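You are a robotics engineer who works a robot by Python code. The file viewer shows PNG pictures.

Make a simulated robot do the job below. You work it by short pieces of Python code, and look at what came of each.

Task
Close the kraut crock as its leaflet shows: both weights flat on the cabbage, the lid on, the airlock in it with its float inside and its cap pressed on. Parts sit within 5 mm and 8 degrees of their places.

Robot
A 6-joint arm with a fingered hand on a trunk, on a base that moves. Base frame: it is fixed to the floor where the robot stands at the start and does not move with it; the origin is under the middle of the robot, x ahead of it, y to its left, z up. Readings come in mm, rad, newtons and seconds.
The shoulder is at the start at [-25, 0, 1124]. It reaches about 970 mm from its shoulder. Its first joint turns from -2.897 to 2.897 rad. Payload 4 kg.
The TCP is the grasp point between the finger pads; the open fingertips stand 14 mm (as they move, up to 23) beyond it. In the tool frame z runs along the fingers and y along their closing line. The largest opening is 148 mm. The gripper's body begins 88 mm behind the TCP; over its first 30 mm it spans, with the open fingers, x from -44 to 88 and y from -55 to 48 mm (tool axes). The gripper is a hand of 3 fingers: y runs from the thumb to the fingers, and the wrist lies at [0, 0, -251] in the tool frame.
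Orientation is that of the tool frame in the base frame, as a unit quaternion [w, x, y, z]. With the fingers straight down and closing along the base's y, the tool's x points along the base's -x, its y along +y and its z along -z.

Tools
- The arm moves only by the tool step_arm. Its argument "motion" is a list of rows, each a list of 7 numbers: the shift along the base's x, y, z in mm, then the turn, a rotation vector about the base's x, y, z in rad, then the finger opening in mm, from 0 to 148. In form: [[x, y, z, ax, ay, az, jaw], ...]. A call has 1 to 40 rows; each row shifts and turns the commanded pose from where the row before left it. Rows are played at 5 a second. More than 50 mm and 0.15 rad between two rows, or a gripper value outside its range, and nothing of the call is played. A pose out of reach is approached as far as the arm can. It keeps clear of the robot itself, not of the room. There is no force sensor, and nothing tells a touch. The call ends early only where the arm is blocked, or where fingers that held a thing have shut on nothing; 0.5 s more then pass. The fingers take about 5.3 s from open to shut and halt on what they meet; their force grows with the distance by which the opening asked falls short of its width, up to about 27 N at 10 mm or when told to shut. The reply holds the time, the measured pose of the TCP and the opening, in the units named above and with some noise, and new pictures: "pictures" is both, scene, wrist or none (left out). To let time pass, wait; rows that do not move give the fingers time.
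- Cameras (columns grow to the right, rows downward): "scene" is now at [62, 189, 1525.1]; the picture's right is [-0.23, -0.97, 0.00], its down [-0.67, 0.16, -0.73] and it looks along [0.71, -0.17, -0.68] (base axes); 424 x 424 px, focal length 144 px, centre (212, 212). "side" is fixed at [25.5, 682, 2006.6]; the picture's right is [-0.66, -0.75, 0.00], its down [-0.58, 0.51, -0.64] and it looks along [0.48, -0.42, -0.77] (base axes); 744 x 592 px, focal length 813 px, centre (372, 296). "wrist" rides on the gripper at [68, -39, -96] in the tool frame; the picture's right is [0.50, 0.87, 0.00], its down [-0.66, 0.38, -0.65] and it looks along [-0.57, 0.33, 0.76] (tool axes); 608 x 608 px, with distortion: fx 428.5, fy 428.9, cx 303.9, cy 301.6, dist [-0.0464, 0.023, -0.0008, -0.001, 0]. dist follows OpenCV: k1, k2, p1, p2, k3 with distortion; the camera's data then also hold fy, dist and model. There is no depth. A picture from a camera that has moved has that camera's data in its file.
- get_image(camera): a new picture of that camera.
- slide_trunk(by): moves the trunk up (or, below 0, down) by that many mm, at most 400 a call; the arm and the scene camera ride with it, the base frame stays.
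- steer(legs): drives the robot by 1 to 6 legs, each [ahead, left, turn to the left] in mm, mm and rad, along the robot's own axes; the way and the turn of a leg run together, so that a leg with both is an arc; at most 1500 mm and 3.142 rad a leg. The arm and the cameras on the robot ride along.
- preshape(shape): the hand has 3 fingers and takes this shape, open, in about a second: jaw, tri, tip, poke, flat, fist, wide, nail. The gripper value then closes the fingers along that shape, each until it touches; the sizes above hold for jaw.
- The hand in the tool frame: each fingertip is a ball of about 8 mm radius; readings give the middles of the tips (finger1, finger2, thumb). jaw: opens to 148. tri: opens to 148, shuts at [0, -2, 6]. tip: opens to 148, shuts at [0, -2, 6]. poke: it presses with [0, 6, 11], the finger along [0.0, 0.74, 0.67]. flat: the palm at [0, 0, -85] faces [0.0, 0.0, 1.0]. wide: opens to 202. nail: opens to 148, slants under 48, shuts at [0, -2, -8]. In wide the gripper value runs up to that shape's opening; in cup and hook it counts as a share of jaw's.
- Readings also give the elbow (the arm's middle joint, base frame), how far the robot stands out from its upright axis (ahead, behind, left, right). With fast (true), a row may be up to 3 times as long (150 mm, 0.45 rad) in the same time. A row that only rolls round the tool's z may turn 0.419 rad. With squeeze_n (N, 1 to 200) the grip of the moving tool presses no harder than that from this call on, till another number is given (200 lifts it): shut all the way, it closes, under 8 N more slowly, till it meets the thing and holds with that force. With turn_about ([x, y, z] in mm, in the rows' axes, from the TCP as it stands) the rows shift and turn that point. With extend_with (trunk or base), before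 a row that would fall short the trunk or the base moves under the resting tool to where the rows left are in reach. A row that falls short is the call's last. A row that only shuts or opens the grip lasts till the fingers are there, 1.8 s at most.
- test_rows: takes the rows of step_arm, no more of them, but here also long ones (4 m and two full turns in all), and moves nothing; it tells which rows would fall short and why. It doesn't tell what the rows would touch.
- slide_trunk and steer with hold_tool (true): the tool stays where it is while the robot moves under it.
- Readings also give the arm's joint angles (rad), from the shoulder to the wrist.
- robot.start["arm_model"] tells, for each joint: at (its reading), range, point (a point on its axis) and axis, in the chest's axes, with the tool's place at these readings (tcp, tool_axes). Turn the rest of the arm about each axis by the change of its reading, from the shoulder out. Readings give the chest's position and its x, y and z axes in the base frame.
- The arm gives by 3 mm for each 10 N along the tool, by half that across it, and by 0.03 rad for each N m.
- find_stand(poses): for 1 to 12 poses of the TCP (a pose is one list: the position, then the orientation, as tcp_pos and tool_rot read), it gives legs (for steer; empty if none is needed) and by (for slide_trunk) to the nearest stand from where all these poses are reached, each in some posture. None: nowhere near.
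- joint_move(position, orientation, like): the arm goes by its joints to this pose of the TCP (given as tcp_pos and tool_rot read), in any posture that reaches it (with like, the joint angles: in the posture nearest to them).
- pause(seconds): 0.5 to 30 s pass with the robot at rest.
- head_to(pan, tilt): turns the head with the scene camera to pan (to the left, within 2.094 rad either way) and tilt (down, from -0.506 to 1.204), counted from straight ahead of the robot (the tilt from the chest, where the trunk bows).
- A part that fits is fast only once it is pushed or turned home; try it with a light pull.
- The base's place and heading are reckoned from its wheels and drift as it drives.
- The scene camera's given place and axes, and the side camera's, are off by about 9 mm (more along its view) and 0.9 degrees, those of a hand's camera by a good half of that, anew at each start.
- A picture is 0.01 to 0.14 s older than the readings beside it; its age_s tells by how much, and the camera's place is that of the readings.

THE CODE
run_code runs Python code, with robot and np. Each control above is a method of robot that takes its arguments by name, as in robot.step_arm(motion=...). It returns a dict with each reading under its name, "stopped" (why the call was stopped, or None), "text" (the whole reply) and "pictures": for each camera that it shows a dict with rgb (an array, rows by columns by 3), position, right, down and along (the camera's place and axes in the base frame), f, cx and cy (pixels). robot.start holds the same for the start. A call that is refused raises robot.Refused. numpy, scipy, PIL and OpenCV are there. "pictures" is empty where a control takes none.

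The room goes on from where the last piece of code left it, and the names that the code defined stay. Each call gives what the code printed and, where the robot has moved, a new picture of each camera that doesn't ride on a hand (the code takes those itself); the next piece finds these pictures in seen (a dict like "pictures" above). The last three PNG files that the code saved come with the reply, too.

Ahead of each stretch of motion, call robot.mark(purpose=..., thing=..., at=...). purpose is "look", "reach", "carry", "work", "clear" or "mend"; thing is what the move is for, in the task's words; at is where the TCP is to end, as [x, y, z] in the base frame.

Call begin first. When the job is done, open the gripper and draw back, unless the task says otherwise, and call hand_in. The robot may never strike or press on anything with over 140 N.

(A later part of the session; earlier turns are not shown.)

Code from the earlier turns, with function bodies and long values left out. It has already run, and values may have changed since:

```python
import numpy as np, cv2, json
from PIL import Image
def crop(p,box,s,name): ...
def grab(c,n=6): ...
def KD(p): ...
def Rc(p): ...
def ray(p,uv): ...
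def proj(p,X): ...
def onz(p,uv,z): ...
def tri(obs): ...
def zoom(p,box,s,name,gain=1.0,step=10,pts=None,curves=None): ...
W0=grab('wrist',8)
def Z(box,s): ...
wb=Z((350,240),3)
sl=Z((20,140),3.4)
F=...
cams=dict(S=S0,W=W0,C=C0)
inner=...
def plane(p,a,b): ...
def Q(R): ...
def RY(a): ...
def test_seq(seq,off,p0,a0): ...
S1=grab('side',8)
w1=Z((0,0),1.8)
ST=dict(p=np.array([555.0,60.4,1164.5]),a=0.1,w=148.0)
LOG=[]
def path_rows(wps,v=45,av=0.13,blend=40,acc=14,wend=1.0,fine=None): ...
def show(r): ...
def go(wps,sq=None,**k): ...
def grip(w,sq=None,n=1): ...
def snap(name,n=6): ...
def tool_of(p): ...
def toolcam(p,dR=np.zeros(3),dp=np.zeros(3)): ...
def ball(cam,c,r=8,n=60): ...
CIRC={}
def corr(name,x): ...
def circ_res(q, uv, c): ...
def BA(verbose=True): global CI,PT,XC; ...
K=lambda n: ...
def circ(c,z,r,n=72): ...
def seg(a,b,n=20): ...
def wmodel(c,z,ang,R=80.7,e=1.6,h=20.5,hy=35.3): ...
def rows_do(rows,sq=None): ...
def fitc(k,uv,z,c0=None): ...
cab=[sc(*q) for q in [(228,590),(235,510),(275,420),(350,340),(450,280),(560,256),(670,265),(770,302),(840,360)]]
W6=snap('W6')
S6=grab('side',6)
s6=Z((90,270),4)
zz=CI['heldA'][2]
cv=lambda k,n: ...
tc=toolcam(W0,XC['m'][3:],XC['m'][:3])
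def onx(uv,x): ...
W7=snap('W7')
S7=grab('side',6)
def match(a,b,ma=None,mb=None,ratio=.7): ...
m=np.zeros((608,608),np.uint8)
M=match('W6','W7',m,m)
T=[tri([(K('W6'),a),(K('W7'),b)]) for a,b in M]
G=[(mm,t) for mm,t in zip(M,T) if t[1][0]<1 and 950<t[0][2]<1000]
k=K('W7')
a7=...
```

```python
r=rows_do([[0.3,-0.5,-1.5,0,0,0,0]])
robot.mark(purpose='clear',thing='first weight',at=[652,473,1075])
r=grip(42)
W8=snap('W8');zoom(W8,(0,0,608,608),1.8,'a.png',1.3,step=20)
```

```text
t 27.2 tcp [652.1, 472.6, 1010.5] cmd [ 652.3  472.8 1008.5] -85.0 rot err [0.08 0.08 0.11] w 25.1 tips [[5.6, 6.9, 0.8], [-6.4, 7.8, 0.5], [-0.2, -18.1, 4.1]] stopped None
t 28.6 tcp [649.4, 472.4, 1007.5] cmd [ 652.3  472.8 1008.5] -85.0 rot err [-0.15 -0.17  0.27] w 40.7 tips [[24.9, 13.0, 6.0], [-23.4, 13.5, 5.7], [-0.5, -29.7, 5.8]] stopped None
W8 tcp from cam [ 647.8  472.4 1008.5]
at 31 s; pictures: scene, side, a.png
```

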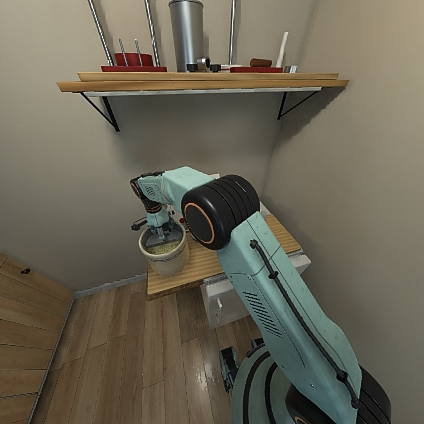

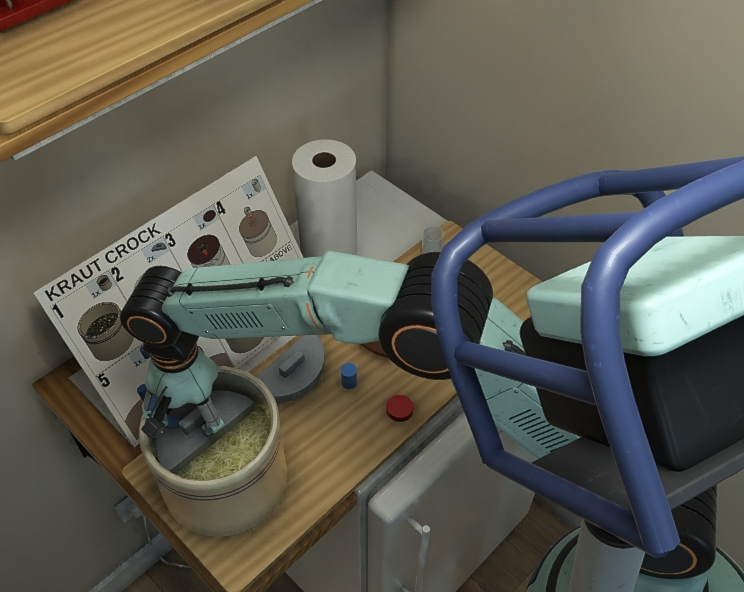

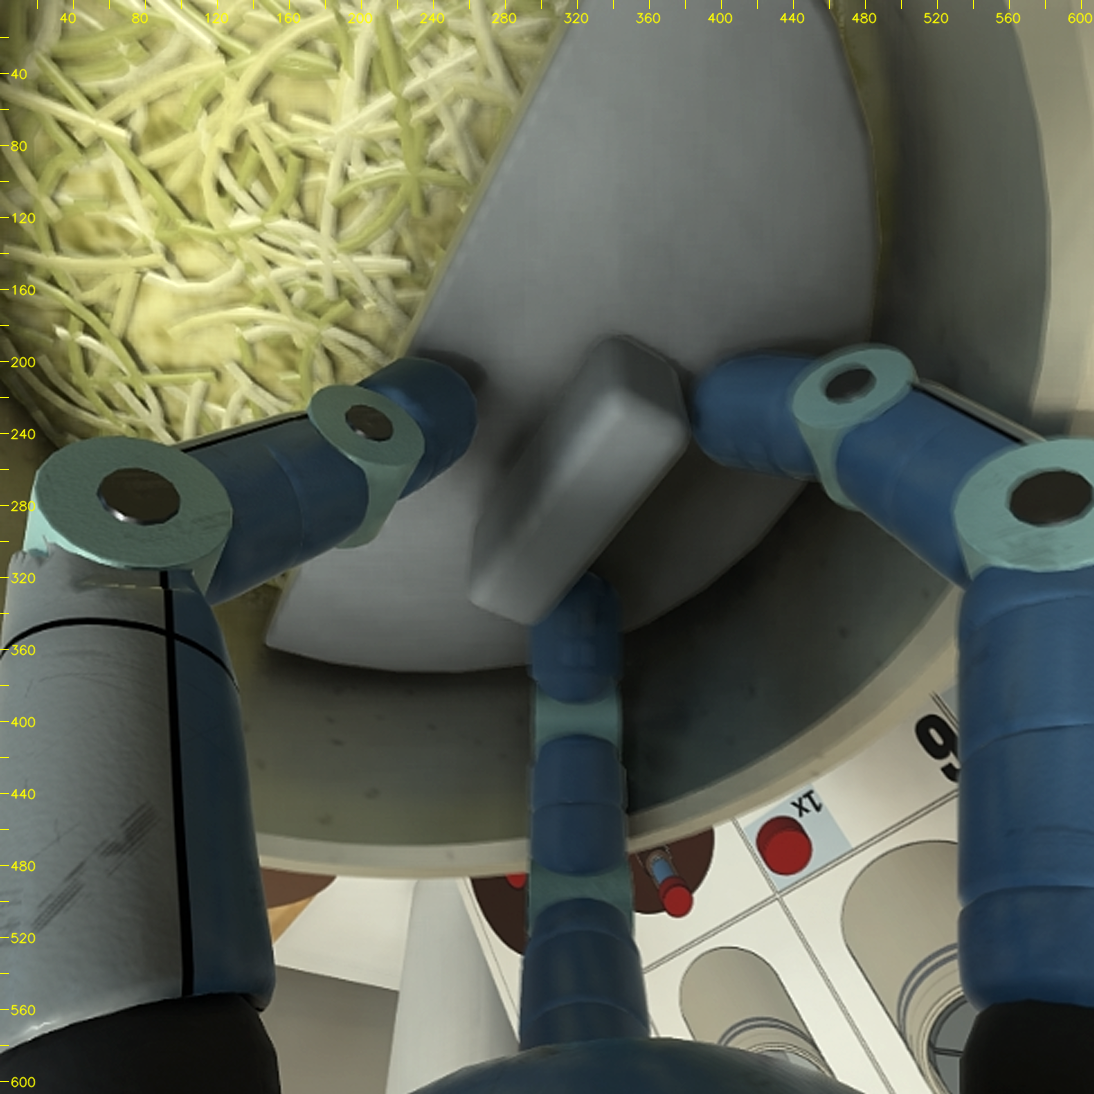

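```python
S8=grab('side',6)
d=np.abs(S8['rgb'].astype(int)-S1['rgb'].astype(int)).max(2)
Image.fromarray(np.clip(d*5,0,255).astype(np.uint8)).resize((1116,888)).save('a.png')
ims=[cv2.resize(s['rgb'][310:430,230:420],None,fx=3.2,fy=3.2,interpolation=cv2.INTER_CUBIC) for s in (S1,S6,S7,S8)]
Image.fromarray(np.clip(np.vstack([np.hstack(ims[:2]),np.hstack(ims[2:])])*1.4,0,255).astype(np.uint8)).save('b.png')
W8=snap('W8');zoom(W8,(0,0,608,608),1.8,'c.png',1.5,step=20)
for l in LOG[-4:]: print(l[1]['chest position'],l[1]['chest axes'],l[1]['robot x, y, heading'])
```

```text
W8 tcp from cam [ 647.3  472.7 1008.5]
[81.1, 155.2, 1127.9] [[0.9909, 0.0031, -0.1342], [-0.0031, 1.0, -0.0002], [0.1342, 0.0006, 0.9909]] [135.2, 155.2, 0.002]
[80.8, 155.0, 1128.0] [[0.991, 0.0031, -0.1338], [-0.0031, 1.0, 0.0], [0.1338, 0.0004, 0.991]] [135.2, 155.2, 0.002]
[80.6, 154.9, 1127.9] [[0.991, 0.0031, -0.1337], [-0.0031, 1.0, 0.0001], [0.1337, 0.0003, 0.991]] [135.2, 155.2, 0.002]
[80.2, 155.7, 1127.5] [[0.9911, 0.0032, -0.1332], [-0.0032, 1.0, 0.0001], [0.1332, 0.0003, 0.9911]] [135.1, 155.1, 0.002]
at 31 s; pictures: a.png, b.png, c.png
```

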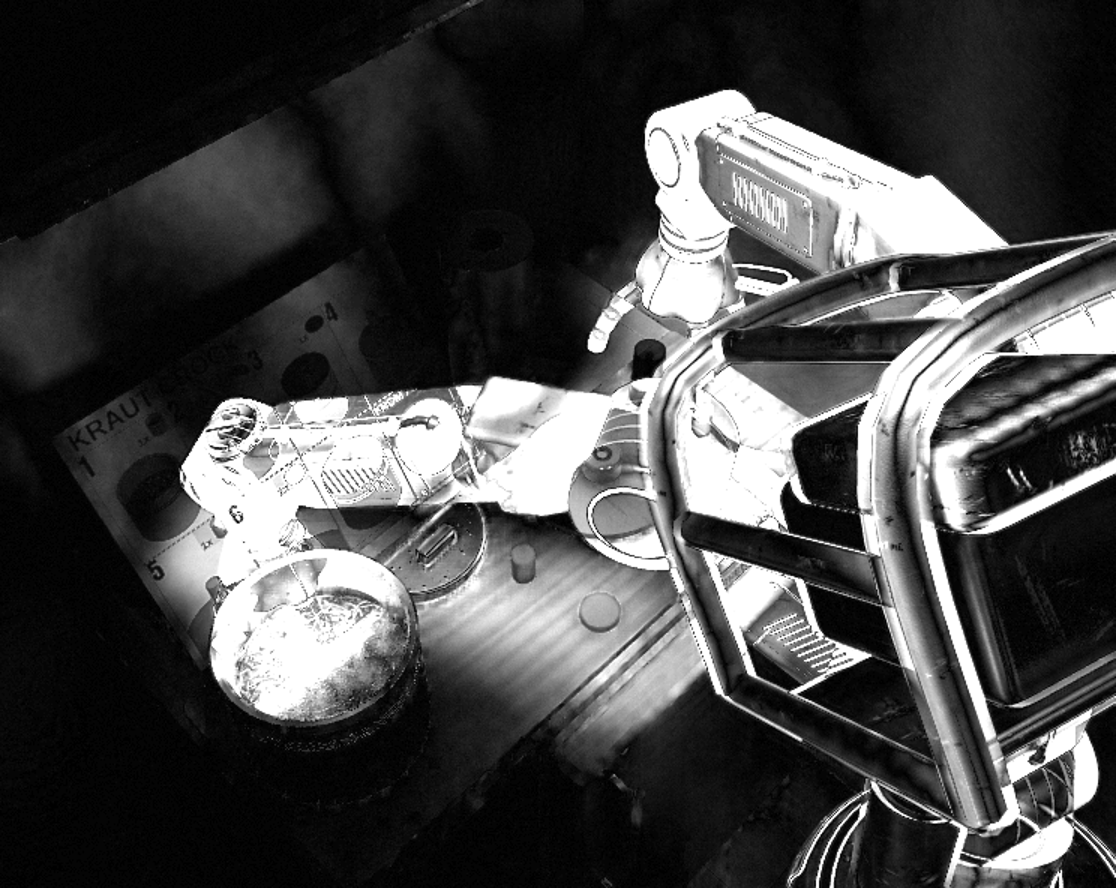

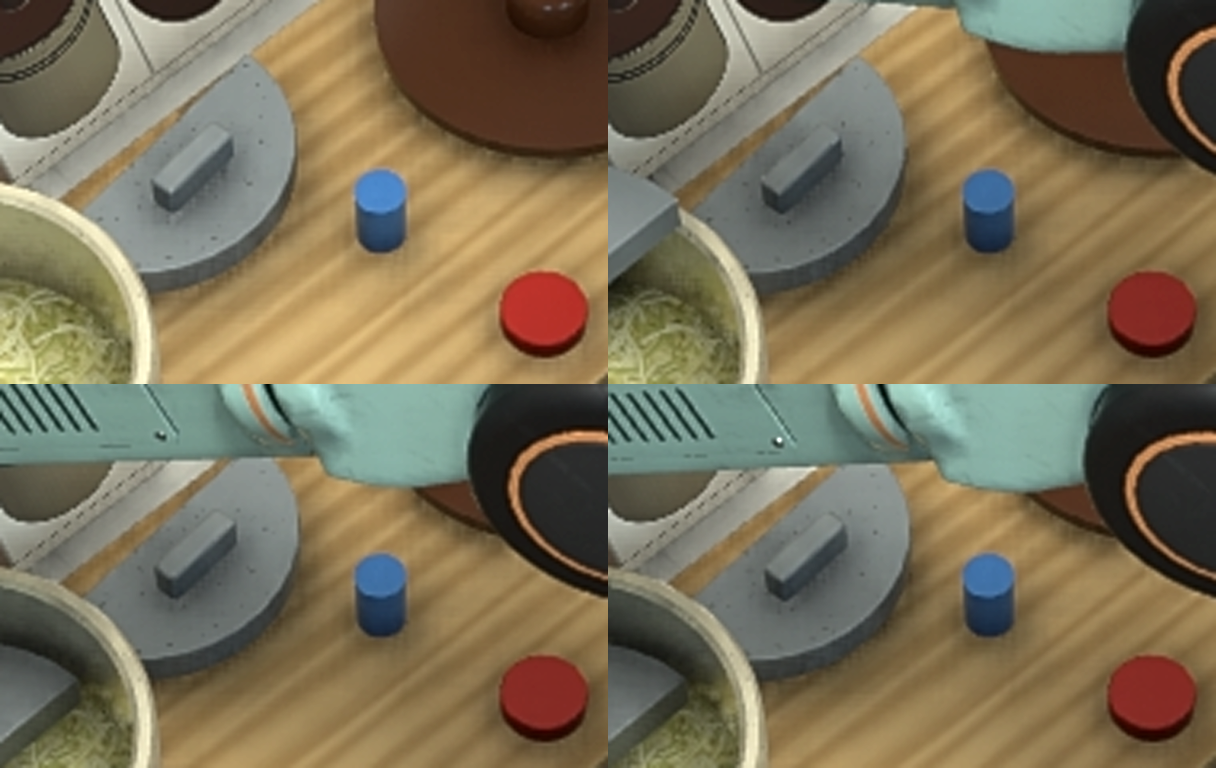

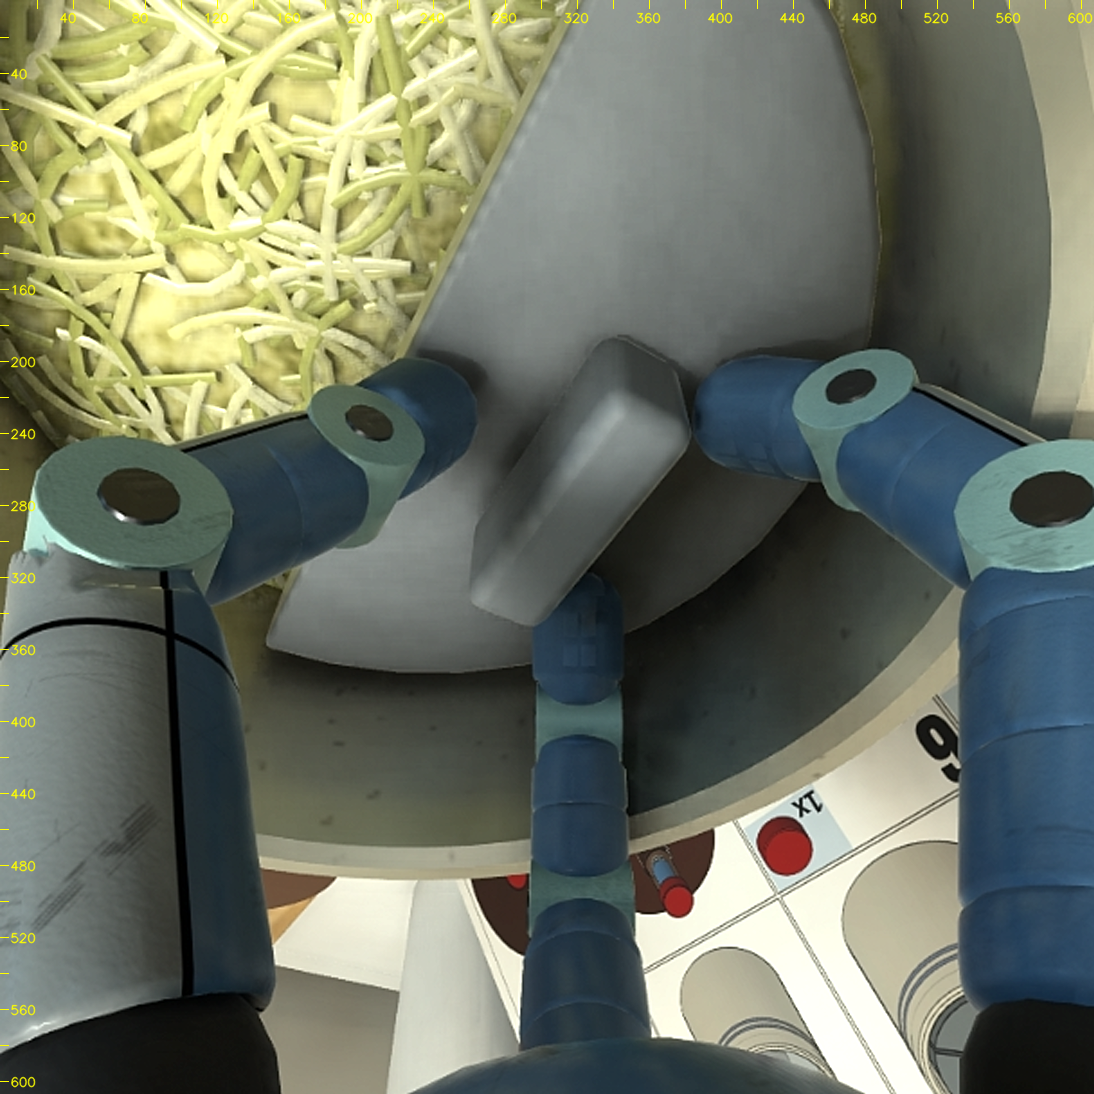

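```python
robot.mark(purpose='reach',thing='second weight',at=[699,267,902])
r=go([(648.5,472.5,1030,-85,42),(650,470,1085,-85,42),(699,267,1085,-80,48),(699,267,945,-80,48)],v=38,acc=10,blend=55)
W9=snap('W9',3);S9=grab('side',2);zoom(W9,(0,0,608,608),1.8,'a.png',1.5,step=20);zoom(S9,(115,350,305,550),5.5,'b.png',1.4)
```

```text
t 34.2 tcp [697.6, 266.5, 944.9] cmd [699. 267. 945.] -80.0 rot err [-0.09  0.07  0.14] w 46.3 tips [[27.2, 16.2, 6.3], [-27.4, 15.5, 6.5], [-0.2, -32.2, 6.3]] stopped None
W9 tcp from cam [698.  266.1 943.6]
at 34 s; pictures: scene, side, a.png, b.png
```

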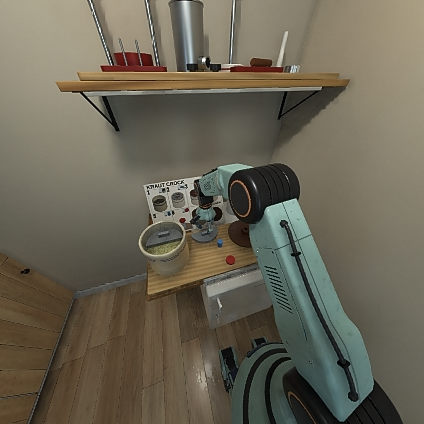

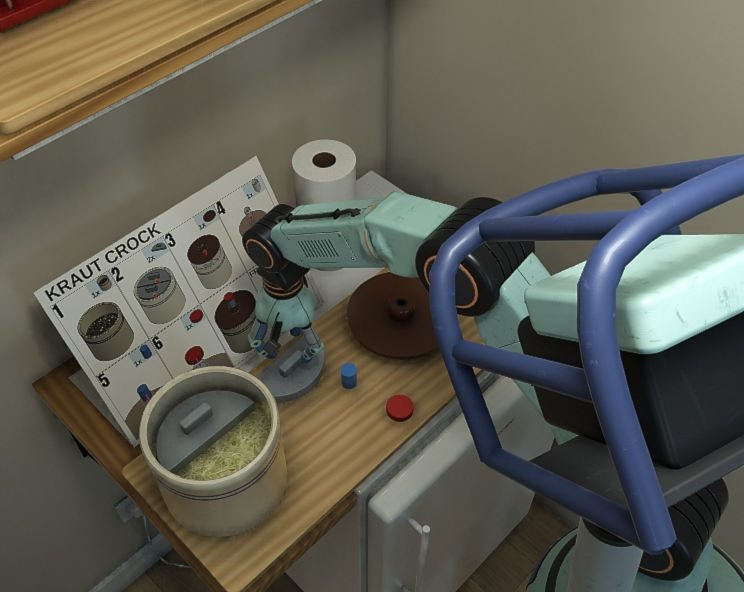

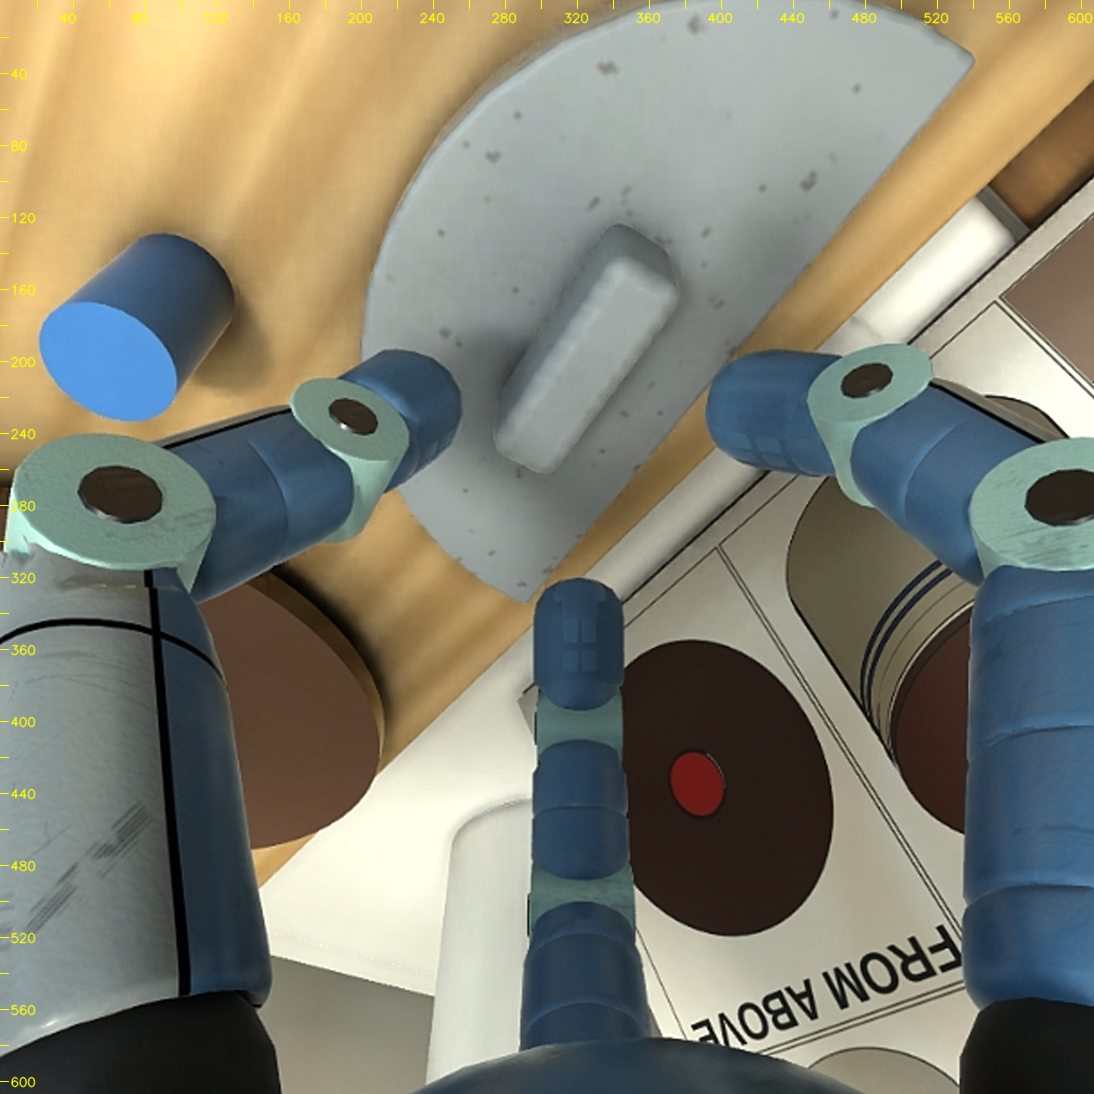

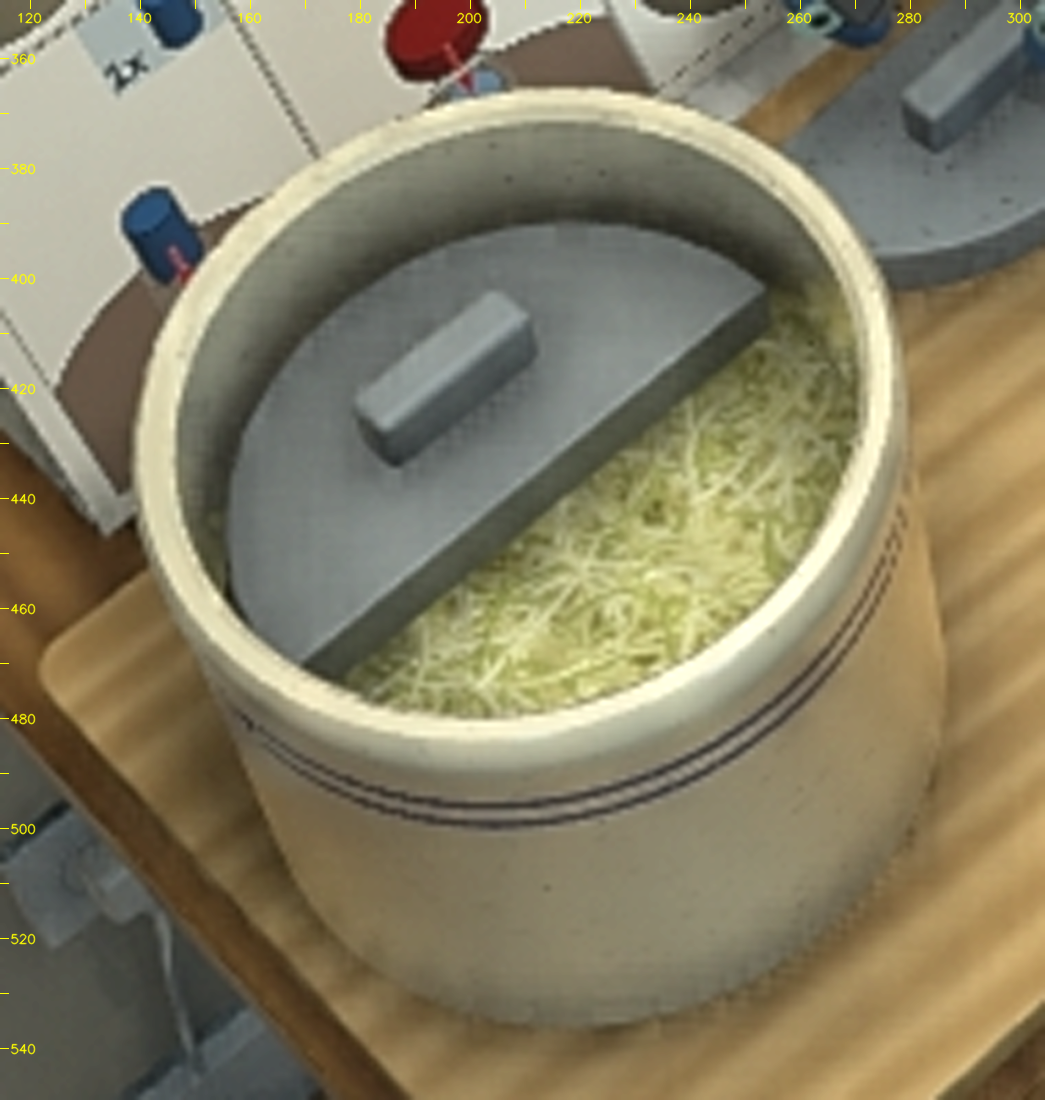

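```python
for k_ in [k_ for k_ in F if k_[0]=='c' and k_[1].isdigit()]: del F[k_]
del CIRC['heldA'];del F['heldAc']
F['reddot']['W9']=w1(697,784)
RIMOBS=CIRC.pop('rim')
def edge_pts(p,k,c,half=5,n=60,mode='grad',ch=None,keep=None,thr=4):
    """refine circle c's outline in picture p by the strongest colour gradient along normals"""
    from scipy.ndimage import map_coordinates,gaussian_filter
    im=p['rgb'].astype(float);im=np.dstack([gaussian_filter(im[...,i],.6) for i in range(3)])
    U=proj(k,circ(c,c[2],c[3],n));T=np.roll(U,-1,0)-np.roll(U,1,0);T/=np.linalg.norm(T,axis=1)[:,None];N=np.c_[T[:,1],-T[:,0]]
    s=np.arange(-half,half+.01,.25);out=[]
    for u,nn in zip(U,N):
        if not(2<u[0]<im.shape[1]-3 and 2<u[1]<im.shape[0]-3) or (keep and not keep(u)): continue
        q=u+s[:,None]*nn;v=np.array([map_coordinates(im[...,i],[q[:,1],q[:,0]],order=3,mode='nearest',prefilter=False) for i in range(3)])
        g=np.linalg.norm(np.gradient(v,axis=1),axis=0)*4 if mode=='grad' else v.mean(0)-v.mean()
        i=g.argmax()
        if 0<i<len(s)-1 and g[i]>thr: out.append(tuple(q[i]))
    return out
fl=[w1(*q) for q in [(40,345),(55,313),(90,302),(135,315),(168,350),(177,385),(162,413),(128,421),(85,408),(52,378)]]
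print(fitc(K('W9'),fl,903))
CIRC['floatT']=dict(c=[619,207,903,12],obs=dict(W9=fl))
for n in ('W','W1','S'):
    c0=onz(K(n),F['float'][n],903);CIRC['floatT']['obs'][n]=edge_pts(cams[n],K(n),np.r_[c0,12.3],half=2.5,n=16)
BA()
k=K('W9');t,Rt=k['tool'];print(t)
a9=[w1(*q) for q in [(955,45),(890,10),(650,3),(560,45),(480,105),(420,175),(378,255),(363,330),(415,512),(460,560),(510,595)]]
for z in (885,887,889):
    E=onz(k,[w1(976,61),w1(526,603)],z);print(z,fitc(k,a9,z,[725,270,79]),E.round(1),np.degrees(np.arctan2(*(E[0]-E[1])[[1,0]])))
    H=onz(k,[w1(*q) for q in [(622,252),(684,290),(545,477),(488,443)]],z+18);print(H.mean(0))
```

```text
(array([621.49, 208.78,  13.48]), 0.24)
mount [-1.82 -4.84 -3.37] [ 0.21 -0.22  0.23] sd [0.47 0.46 0.62] [0.14 0.14 0.11] side [ 0.6  8.1 -0.1] [-0.59  0.07 -0.16] base [3.07 1.88 0.  ]
big: []
hole [665.8  49.2 908.3]
airtop [724.8 -82.4 946.8]
A_far [ 682.4 -179.4  887.7]
A_near [ 526.2 -166.1  882.9]
A_nearb [ 523.7 -165.3  869.2]
A_h [ 605.7 -139.6  907.1]
float [620.8 208.  902.5]
cap [525.1 180.6 876.2]
B_r [745.9 197.2 884.6]
B_h [698.4 269.2 904.1]
leaf_br [791.4 125.3 850.9]
leaf_tl [ 905.5  554.4 1112.5]
leaf_tr [ 939.2  137.8 1113.4]
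roll [ 890.7   32.9 1077.9]
reddot [817.4 186.6 908.8]
inner_br [793.2 134.2 860.2]
capicon [834.7 354.1 961.2]
Atop [ 604.  -174.6  886.9   79.2] [0.7 0.7 1.1 0.5]
stripeU [ 607.8  468.1 1001.    94.2] [1.2 1.1 1.5 0.9]
stripeL [607.6 467.5 989.   93.4] [1.2 1.1 1.6 1. ]
cab [609.  466.1 965.6  86. ] [0.8 1.  2.7 1.1]
floatT [621.  208.5 902.4  13.4] [0.6 0.6 0.8 0.1]
[697.49762507 265.96570407 943.63118945]
885 (array([730.1 , 275.46,  79.87]), 0.23) [[715.2 353.8 885. ]
 [739.4 195.9 885. ]] 98.71577452998531
[695.55534276 268.55656158 903.        ]
887 (array([728.99, 276.07,  78.86]), 0.22) [[714.3 353.4 887. ]
 [738.2 197.5 887. ]] 98.7157745299853
[694.80253725 269.34186502 905.        ]
889 (array([727.89, 276.68,  77.85]), 0.22) [[713.4 353.  889. ]
 [737.  199.1 889. ]] 98.71577452998531
[694.04973173 270.12716845 907.        ]
at 34 s; pictures: none, as the robot has not moved
```

```python
robot.mark(purpose='reach',thing='second weight',at=[701,271,902])
r=go([(702,271.5,925,-81.4,48),(702,271.5,903,-81.4,48)],v=16,acc=7,blend=10)
r=rows_do([[0,0,-1,0,0,0,0]],sq=20)
W10=snap('W10',1)
robot.mark(purpose='carry',thing='second weight',at=[579,465,1010])
ok=r['width']>15
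if ok:
    r=go([(702,271.5,925,-81.4,0)],v=10,acc=4)
W11=snap('W11',2)
zoom(W10,(0,0,608,608),1.8,'a.png',1.5,step=20);zoom(W11,(0,0,608,608),1.8,'b.png',1.5,step=20)
```

```text
t 35.7 tcp [701.7, 269.9, 903.4] cmd [702.  271.5 903. ] -81.4 rot err [0.07 0.09 0.32] w 46.7 tips [[27.2, 16.2, 6.3], [-27.4, 15.5, 6.5], [-0.2, -32.2, 6.3]] stopped None
t 36.4 tcp [701.6, 269.9, 903.2] cmd [702.  271.5 902. ] -81.4 rot err [-0.17  0.15 -0.  ] w 30.2 tips [[20.4, 11.7, 6.4], [-21.2, 12.1, 5.8], [0.1, -21.7, 5.3]] stopped None
W10 tcp from cam [701.  269.2 903.2]
t 37.9 tcp [703.5, 271.3, 924.5] cmd [702.  271.5 925. ] -81.4 rot err [-0.09  0.07  0.16] w 13.8 tips [[10.2, 5.9, 5.0], [-4.1, 3.9, 5.1], [-0.4, -17.4, 4.6]] stopped None
W11 tcp from cam [702.4 270.9 923.8]
at 38 s; pictures: scene, side, a.png, b.png
```

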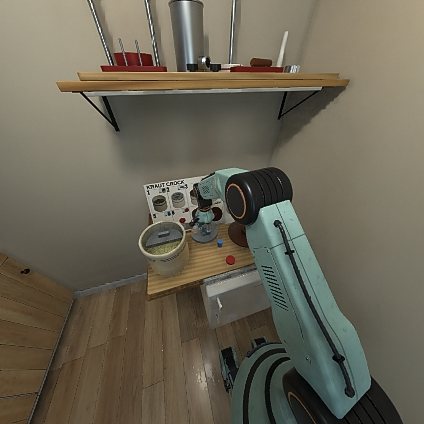

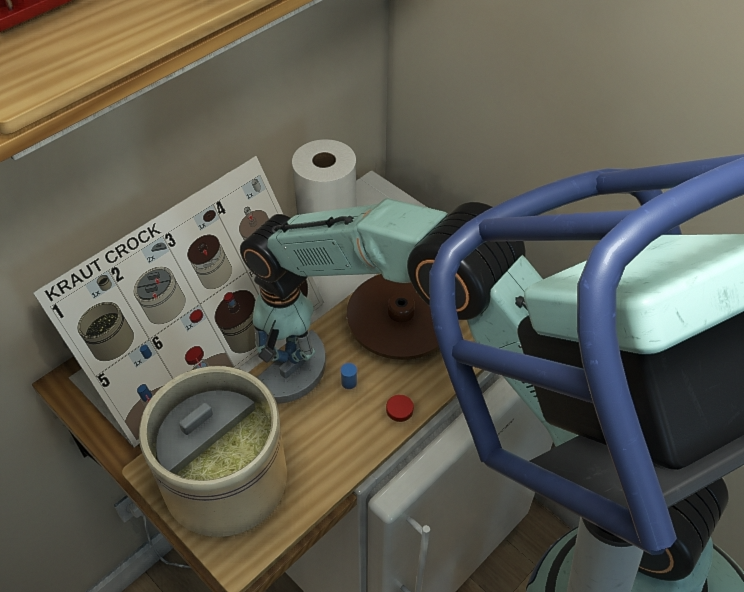

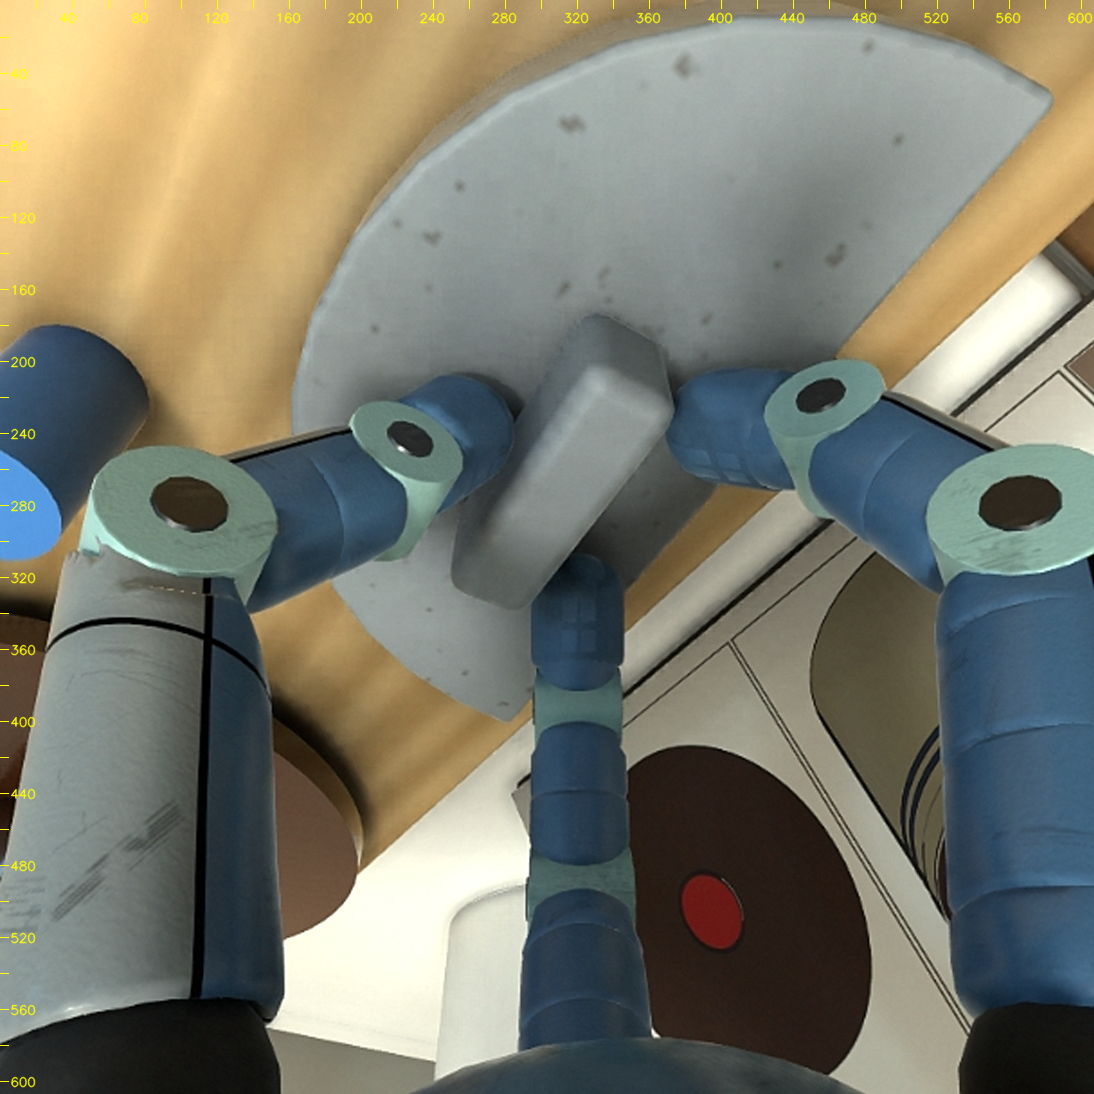

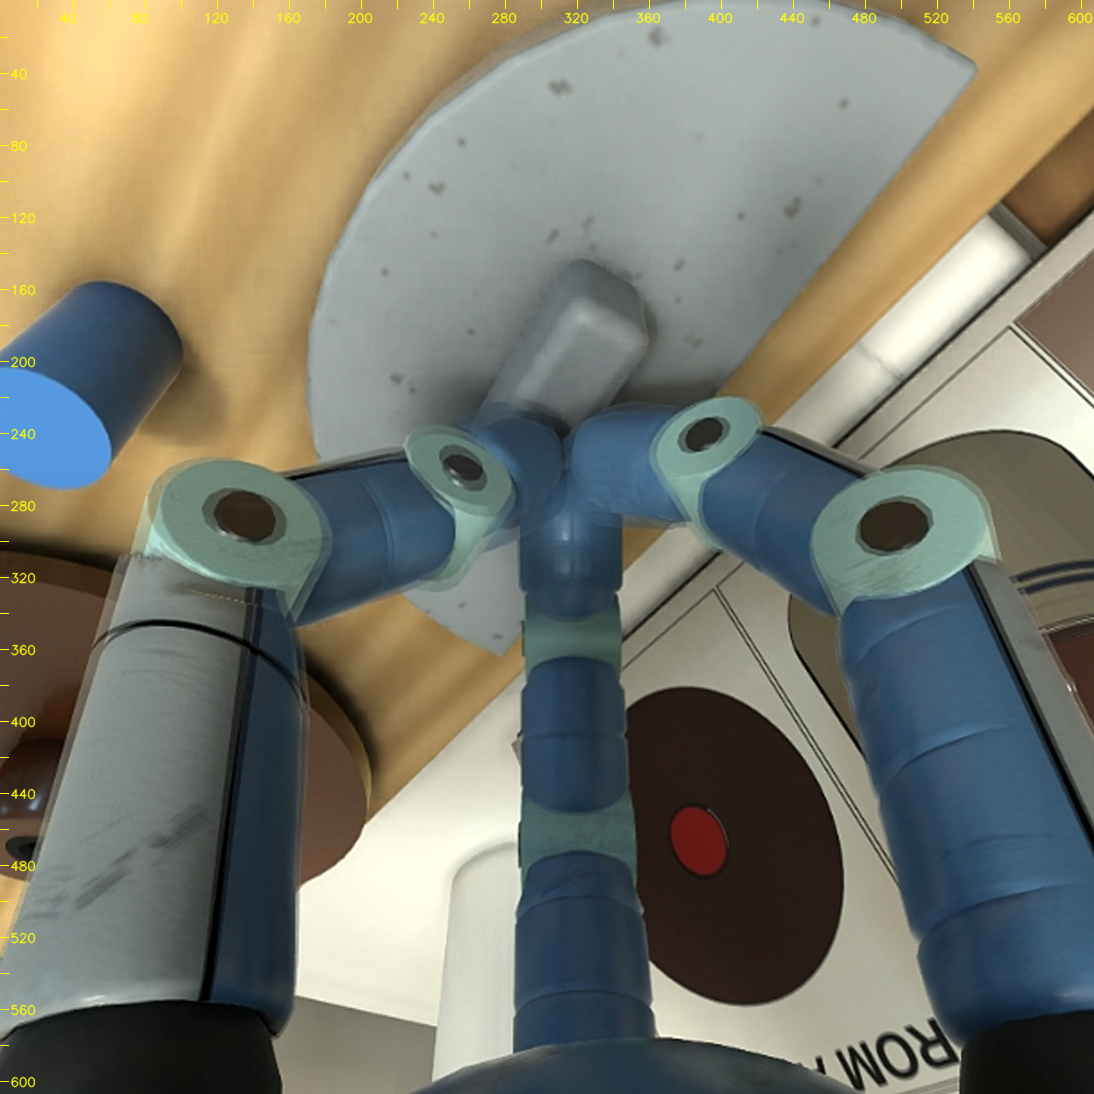

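```python
k=K('W11')
a11=[w1(*q) for q in [(960,52),(900,18),(560,27),(480,77),(400,152),(345,235),(313,320),(310,410),(440,620),(490,650)]]
c,sd=fitc(k,a11,886.5,[725,270,79]);E=onz(k,[w1(979,68),w1(503,657)],886.5);ang=np.degrees(np.arctan2(*(E[0]-E[1])[[1,0]]));print(c,sd,E,ang)
u=np.array([np.cos(np.radians(ang-90)),np.sin(np.radians(ang-90))]);g=c[:2]-35.2*u+6*u+[0,-.5];print(g)
k=K('W10');a10=[w1(*q) for q in [(1030,78),(950,40),(850,18),(740,17),(630,42),(530,85),(430,158),(350,250),(300,350),(350,603),(420,672),(490,712)]]
print(fitc(k,a10,886.5,[725,270,79]))
assert np.linalg.norm(g-[701,271])<6
robot.mark(purpose='mend',thing='second weight',at=[float(g[0]),float(g[1]),902.])
r=grip(44)
r=go([(g[0],g[1]+.8,902.5,ang-180,44)],v=12,acc=6)
r=grip(0,sq=20)
W10=snap('W10b',1);zoom(W10,(0,0,608,608),1.8,'a.png',1.5,step=20)
```

```text
[728.58 276.68  79.38] 0.29 [[713.90371592 354.21007816 886.5       ]
 [737.60498711 197.04835625 886.5       ]] 98.57604585631842
[699.70649068 271.82563899]
(array([729.24, 275.69,  79.32]), 0.24)
t 39.4 tcp [702.9, 270.3, 922.9] cmd [702.  271.5 925. ] -81.4 rot err [-0.09  0.07  0.16] w 45.0 tips [[25.9, 15.2, 6.7], [-27.2, 14.9, 5.6], [0.2, -29.9, 5.8]] stopped None
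t 40.4 tcp [700.2, 271.6, 903.8] cmd [699.7 272.6 902.5] -81.42395414368158 rot err [-0.09  0.07  0.18] w 44.5 tips [[25.9, 15.2, 6.7], [-26.3, 14.3, 6.5], [0.2, -29.9, 5.8]] stopped None
t 43.3 tcp [700.4, 272.4, 902.0] cmd [699.7 272.6 902.5] -81.42395414368158 rot err [-0.1   0.24  0.18] w 17.3 tips [[2.9, 5.5, 3.9], [-8.2, 6.0, 2.6], [0.0, -19.8, 5.5]] stopped None
W10b tcp from cam [698.7 271.3 902.6]
at 43 s; pictures: scene, side, a.png
```

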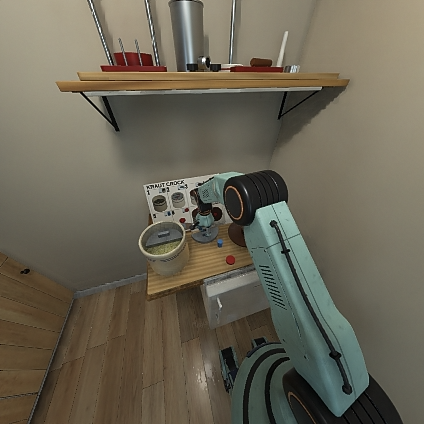

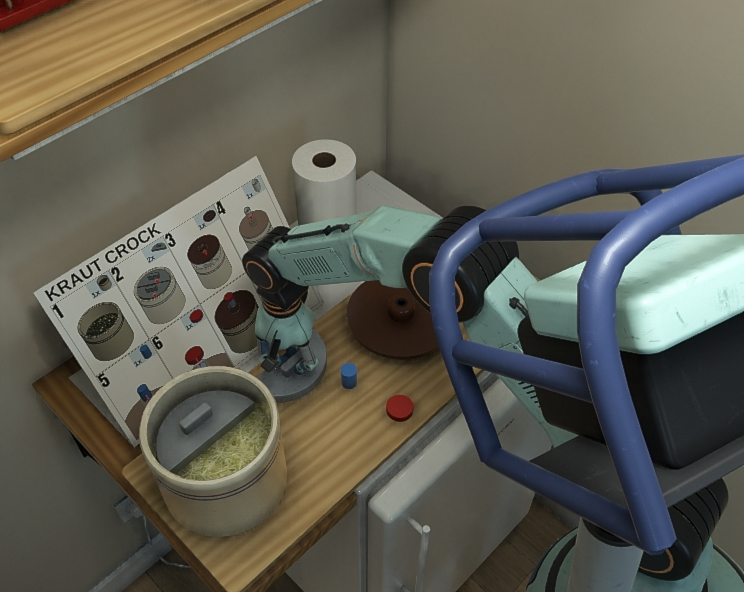

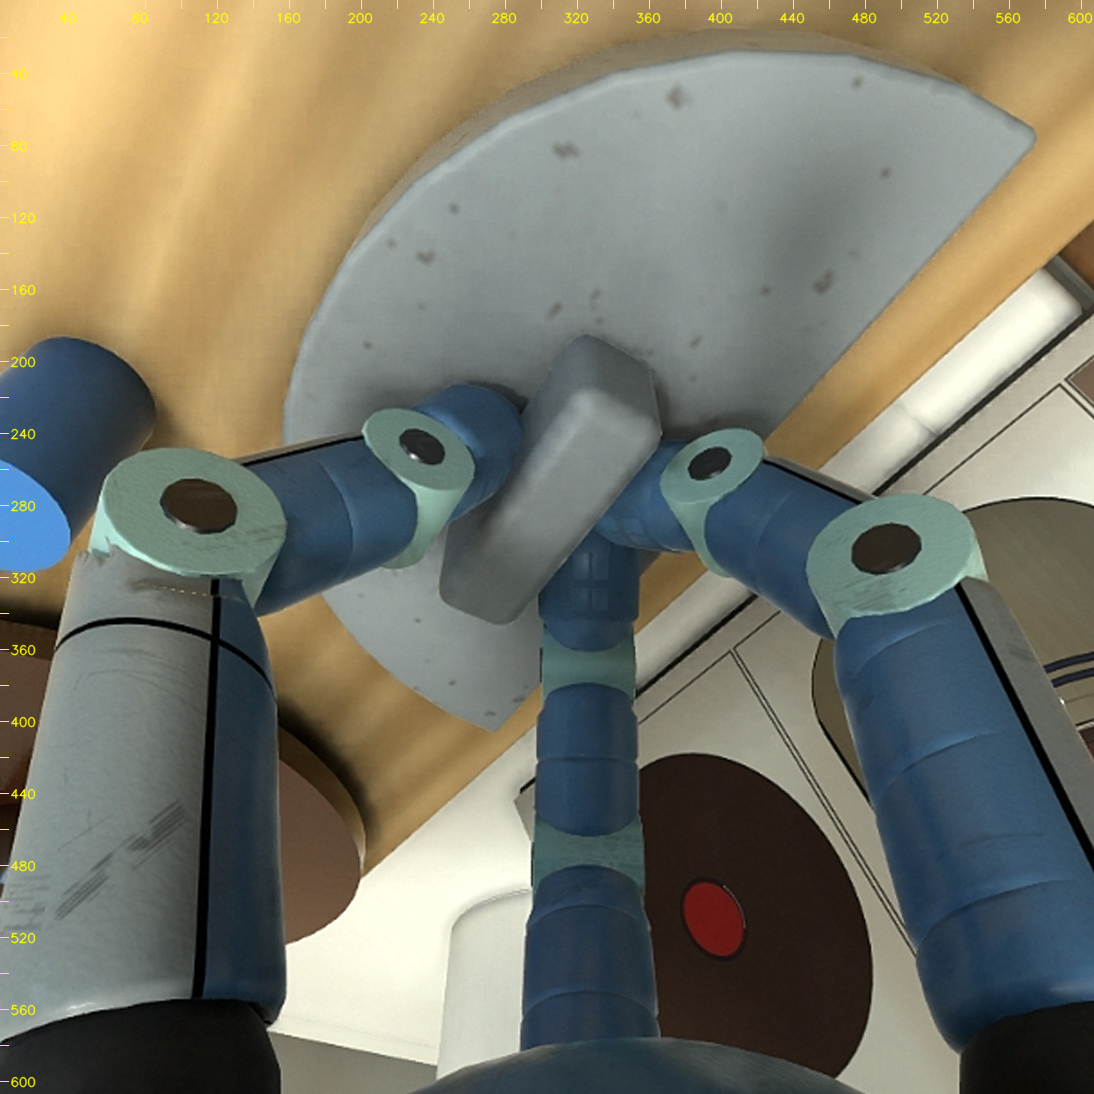

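```python
robot.mark(purpose='carry',thing='second weight',at=[579,468,1008])
p=ST['p'];r=go([(p[0],p[1],p[2]+26,ST['a'],0)],v=10,acc=4)
W11=snap('W11b',1)
g0=cv2.cvtColor(W10['rgb'],cv2.COLOR_RGB2GRAY);g1=cv2.cvtColor(W11['rgb'],cv2.COLOR_RGB2GRAY)
res=cv2.matchTemplate(g1[20:190,200:480],g0[40:170,220:460],cv2.TM_CCOEFF_NORMED);loc=np.unravel_index(res.argmax(),res.shape);print(res.max(),np.array(loc)-20)
if res.max()>.5 and np.abs(np.array(loc)-20).max()<12:
    r=go([(697,274,1080,-82,0),(579,468,1085,-85,0)],v=34,acc=7,blend=60)
W12=snap('W12',3);S12=grab('side',2)
zoom(W11,(0,0,608,608),1.8,'a.png',1.5,step=20);zoom(W12,(0,0,608,608),1.8,'b.png',1.4,step=20);zoom(S12,(115,350,305,550),5.5,'c.png',1.4)
```

```text
t 44.9 tcp [699.2, 271.9, 928.3] cmd [699.7 272.6 928.5] -81.42395414368158 rot err [-0.09  0.07  0.18] w 17.2 tips [[3.8, 6.2, 5.3], [-8.2, 6.0, 2.6], [0.5, -20.1, 6.2]] stopped None
W11b tcp from cam [699.5 272.  928.6]
0.9671627 [-1  0]
t 48.5 tcp [578.8, 467.0, 1083.2] cmd [ 579.  468. 1085.] -85.0 rot err [0.16 0.01 0.11] w 16.7 tips [[3.3, 5.3, 5.0], [-8.4, 5.7, 3.1], [-0.1, -20.6, 5.8]] stopped None
W12 tcp from cam [ 577.3  466.6 1084.6]
at 48 s; pictures: scene, side, a.png, b.png, c.png
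```

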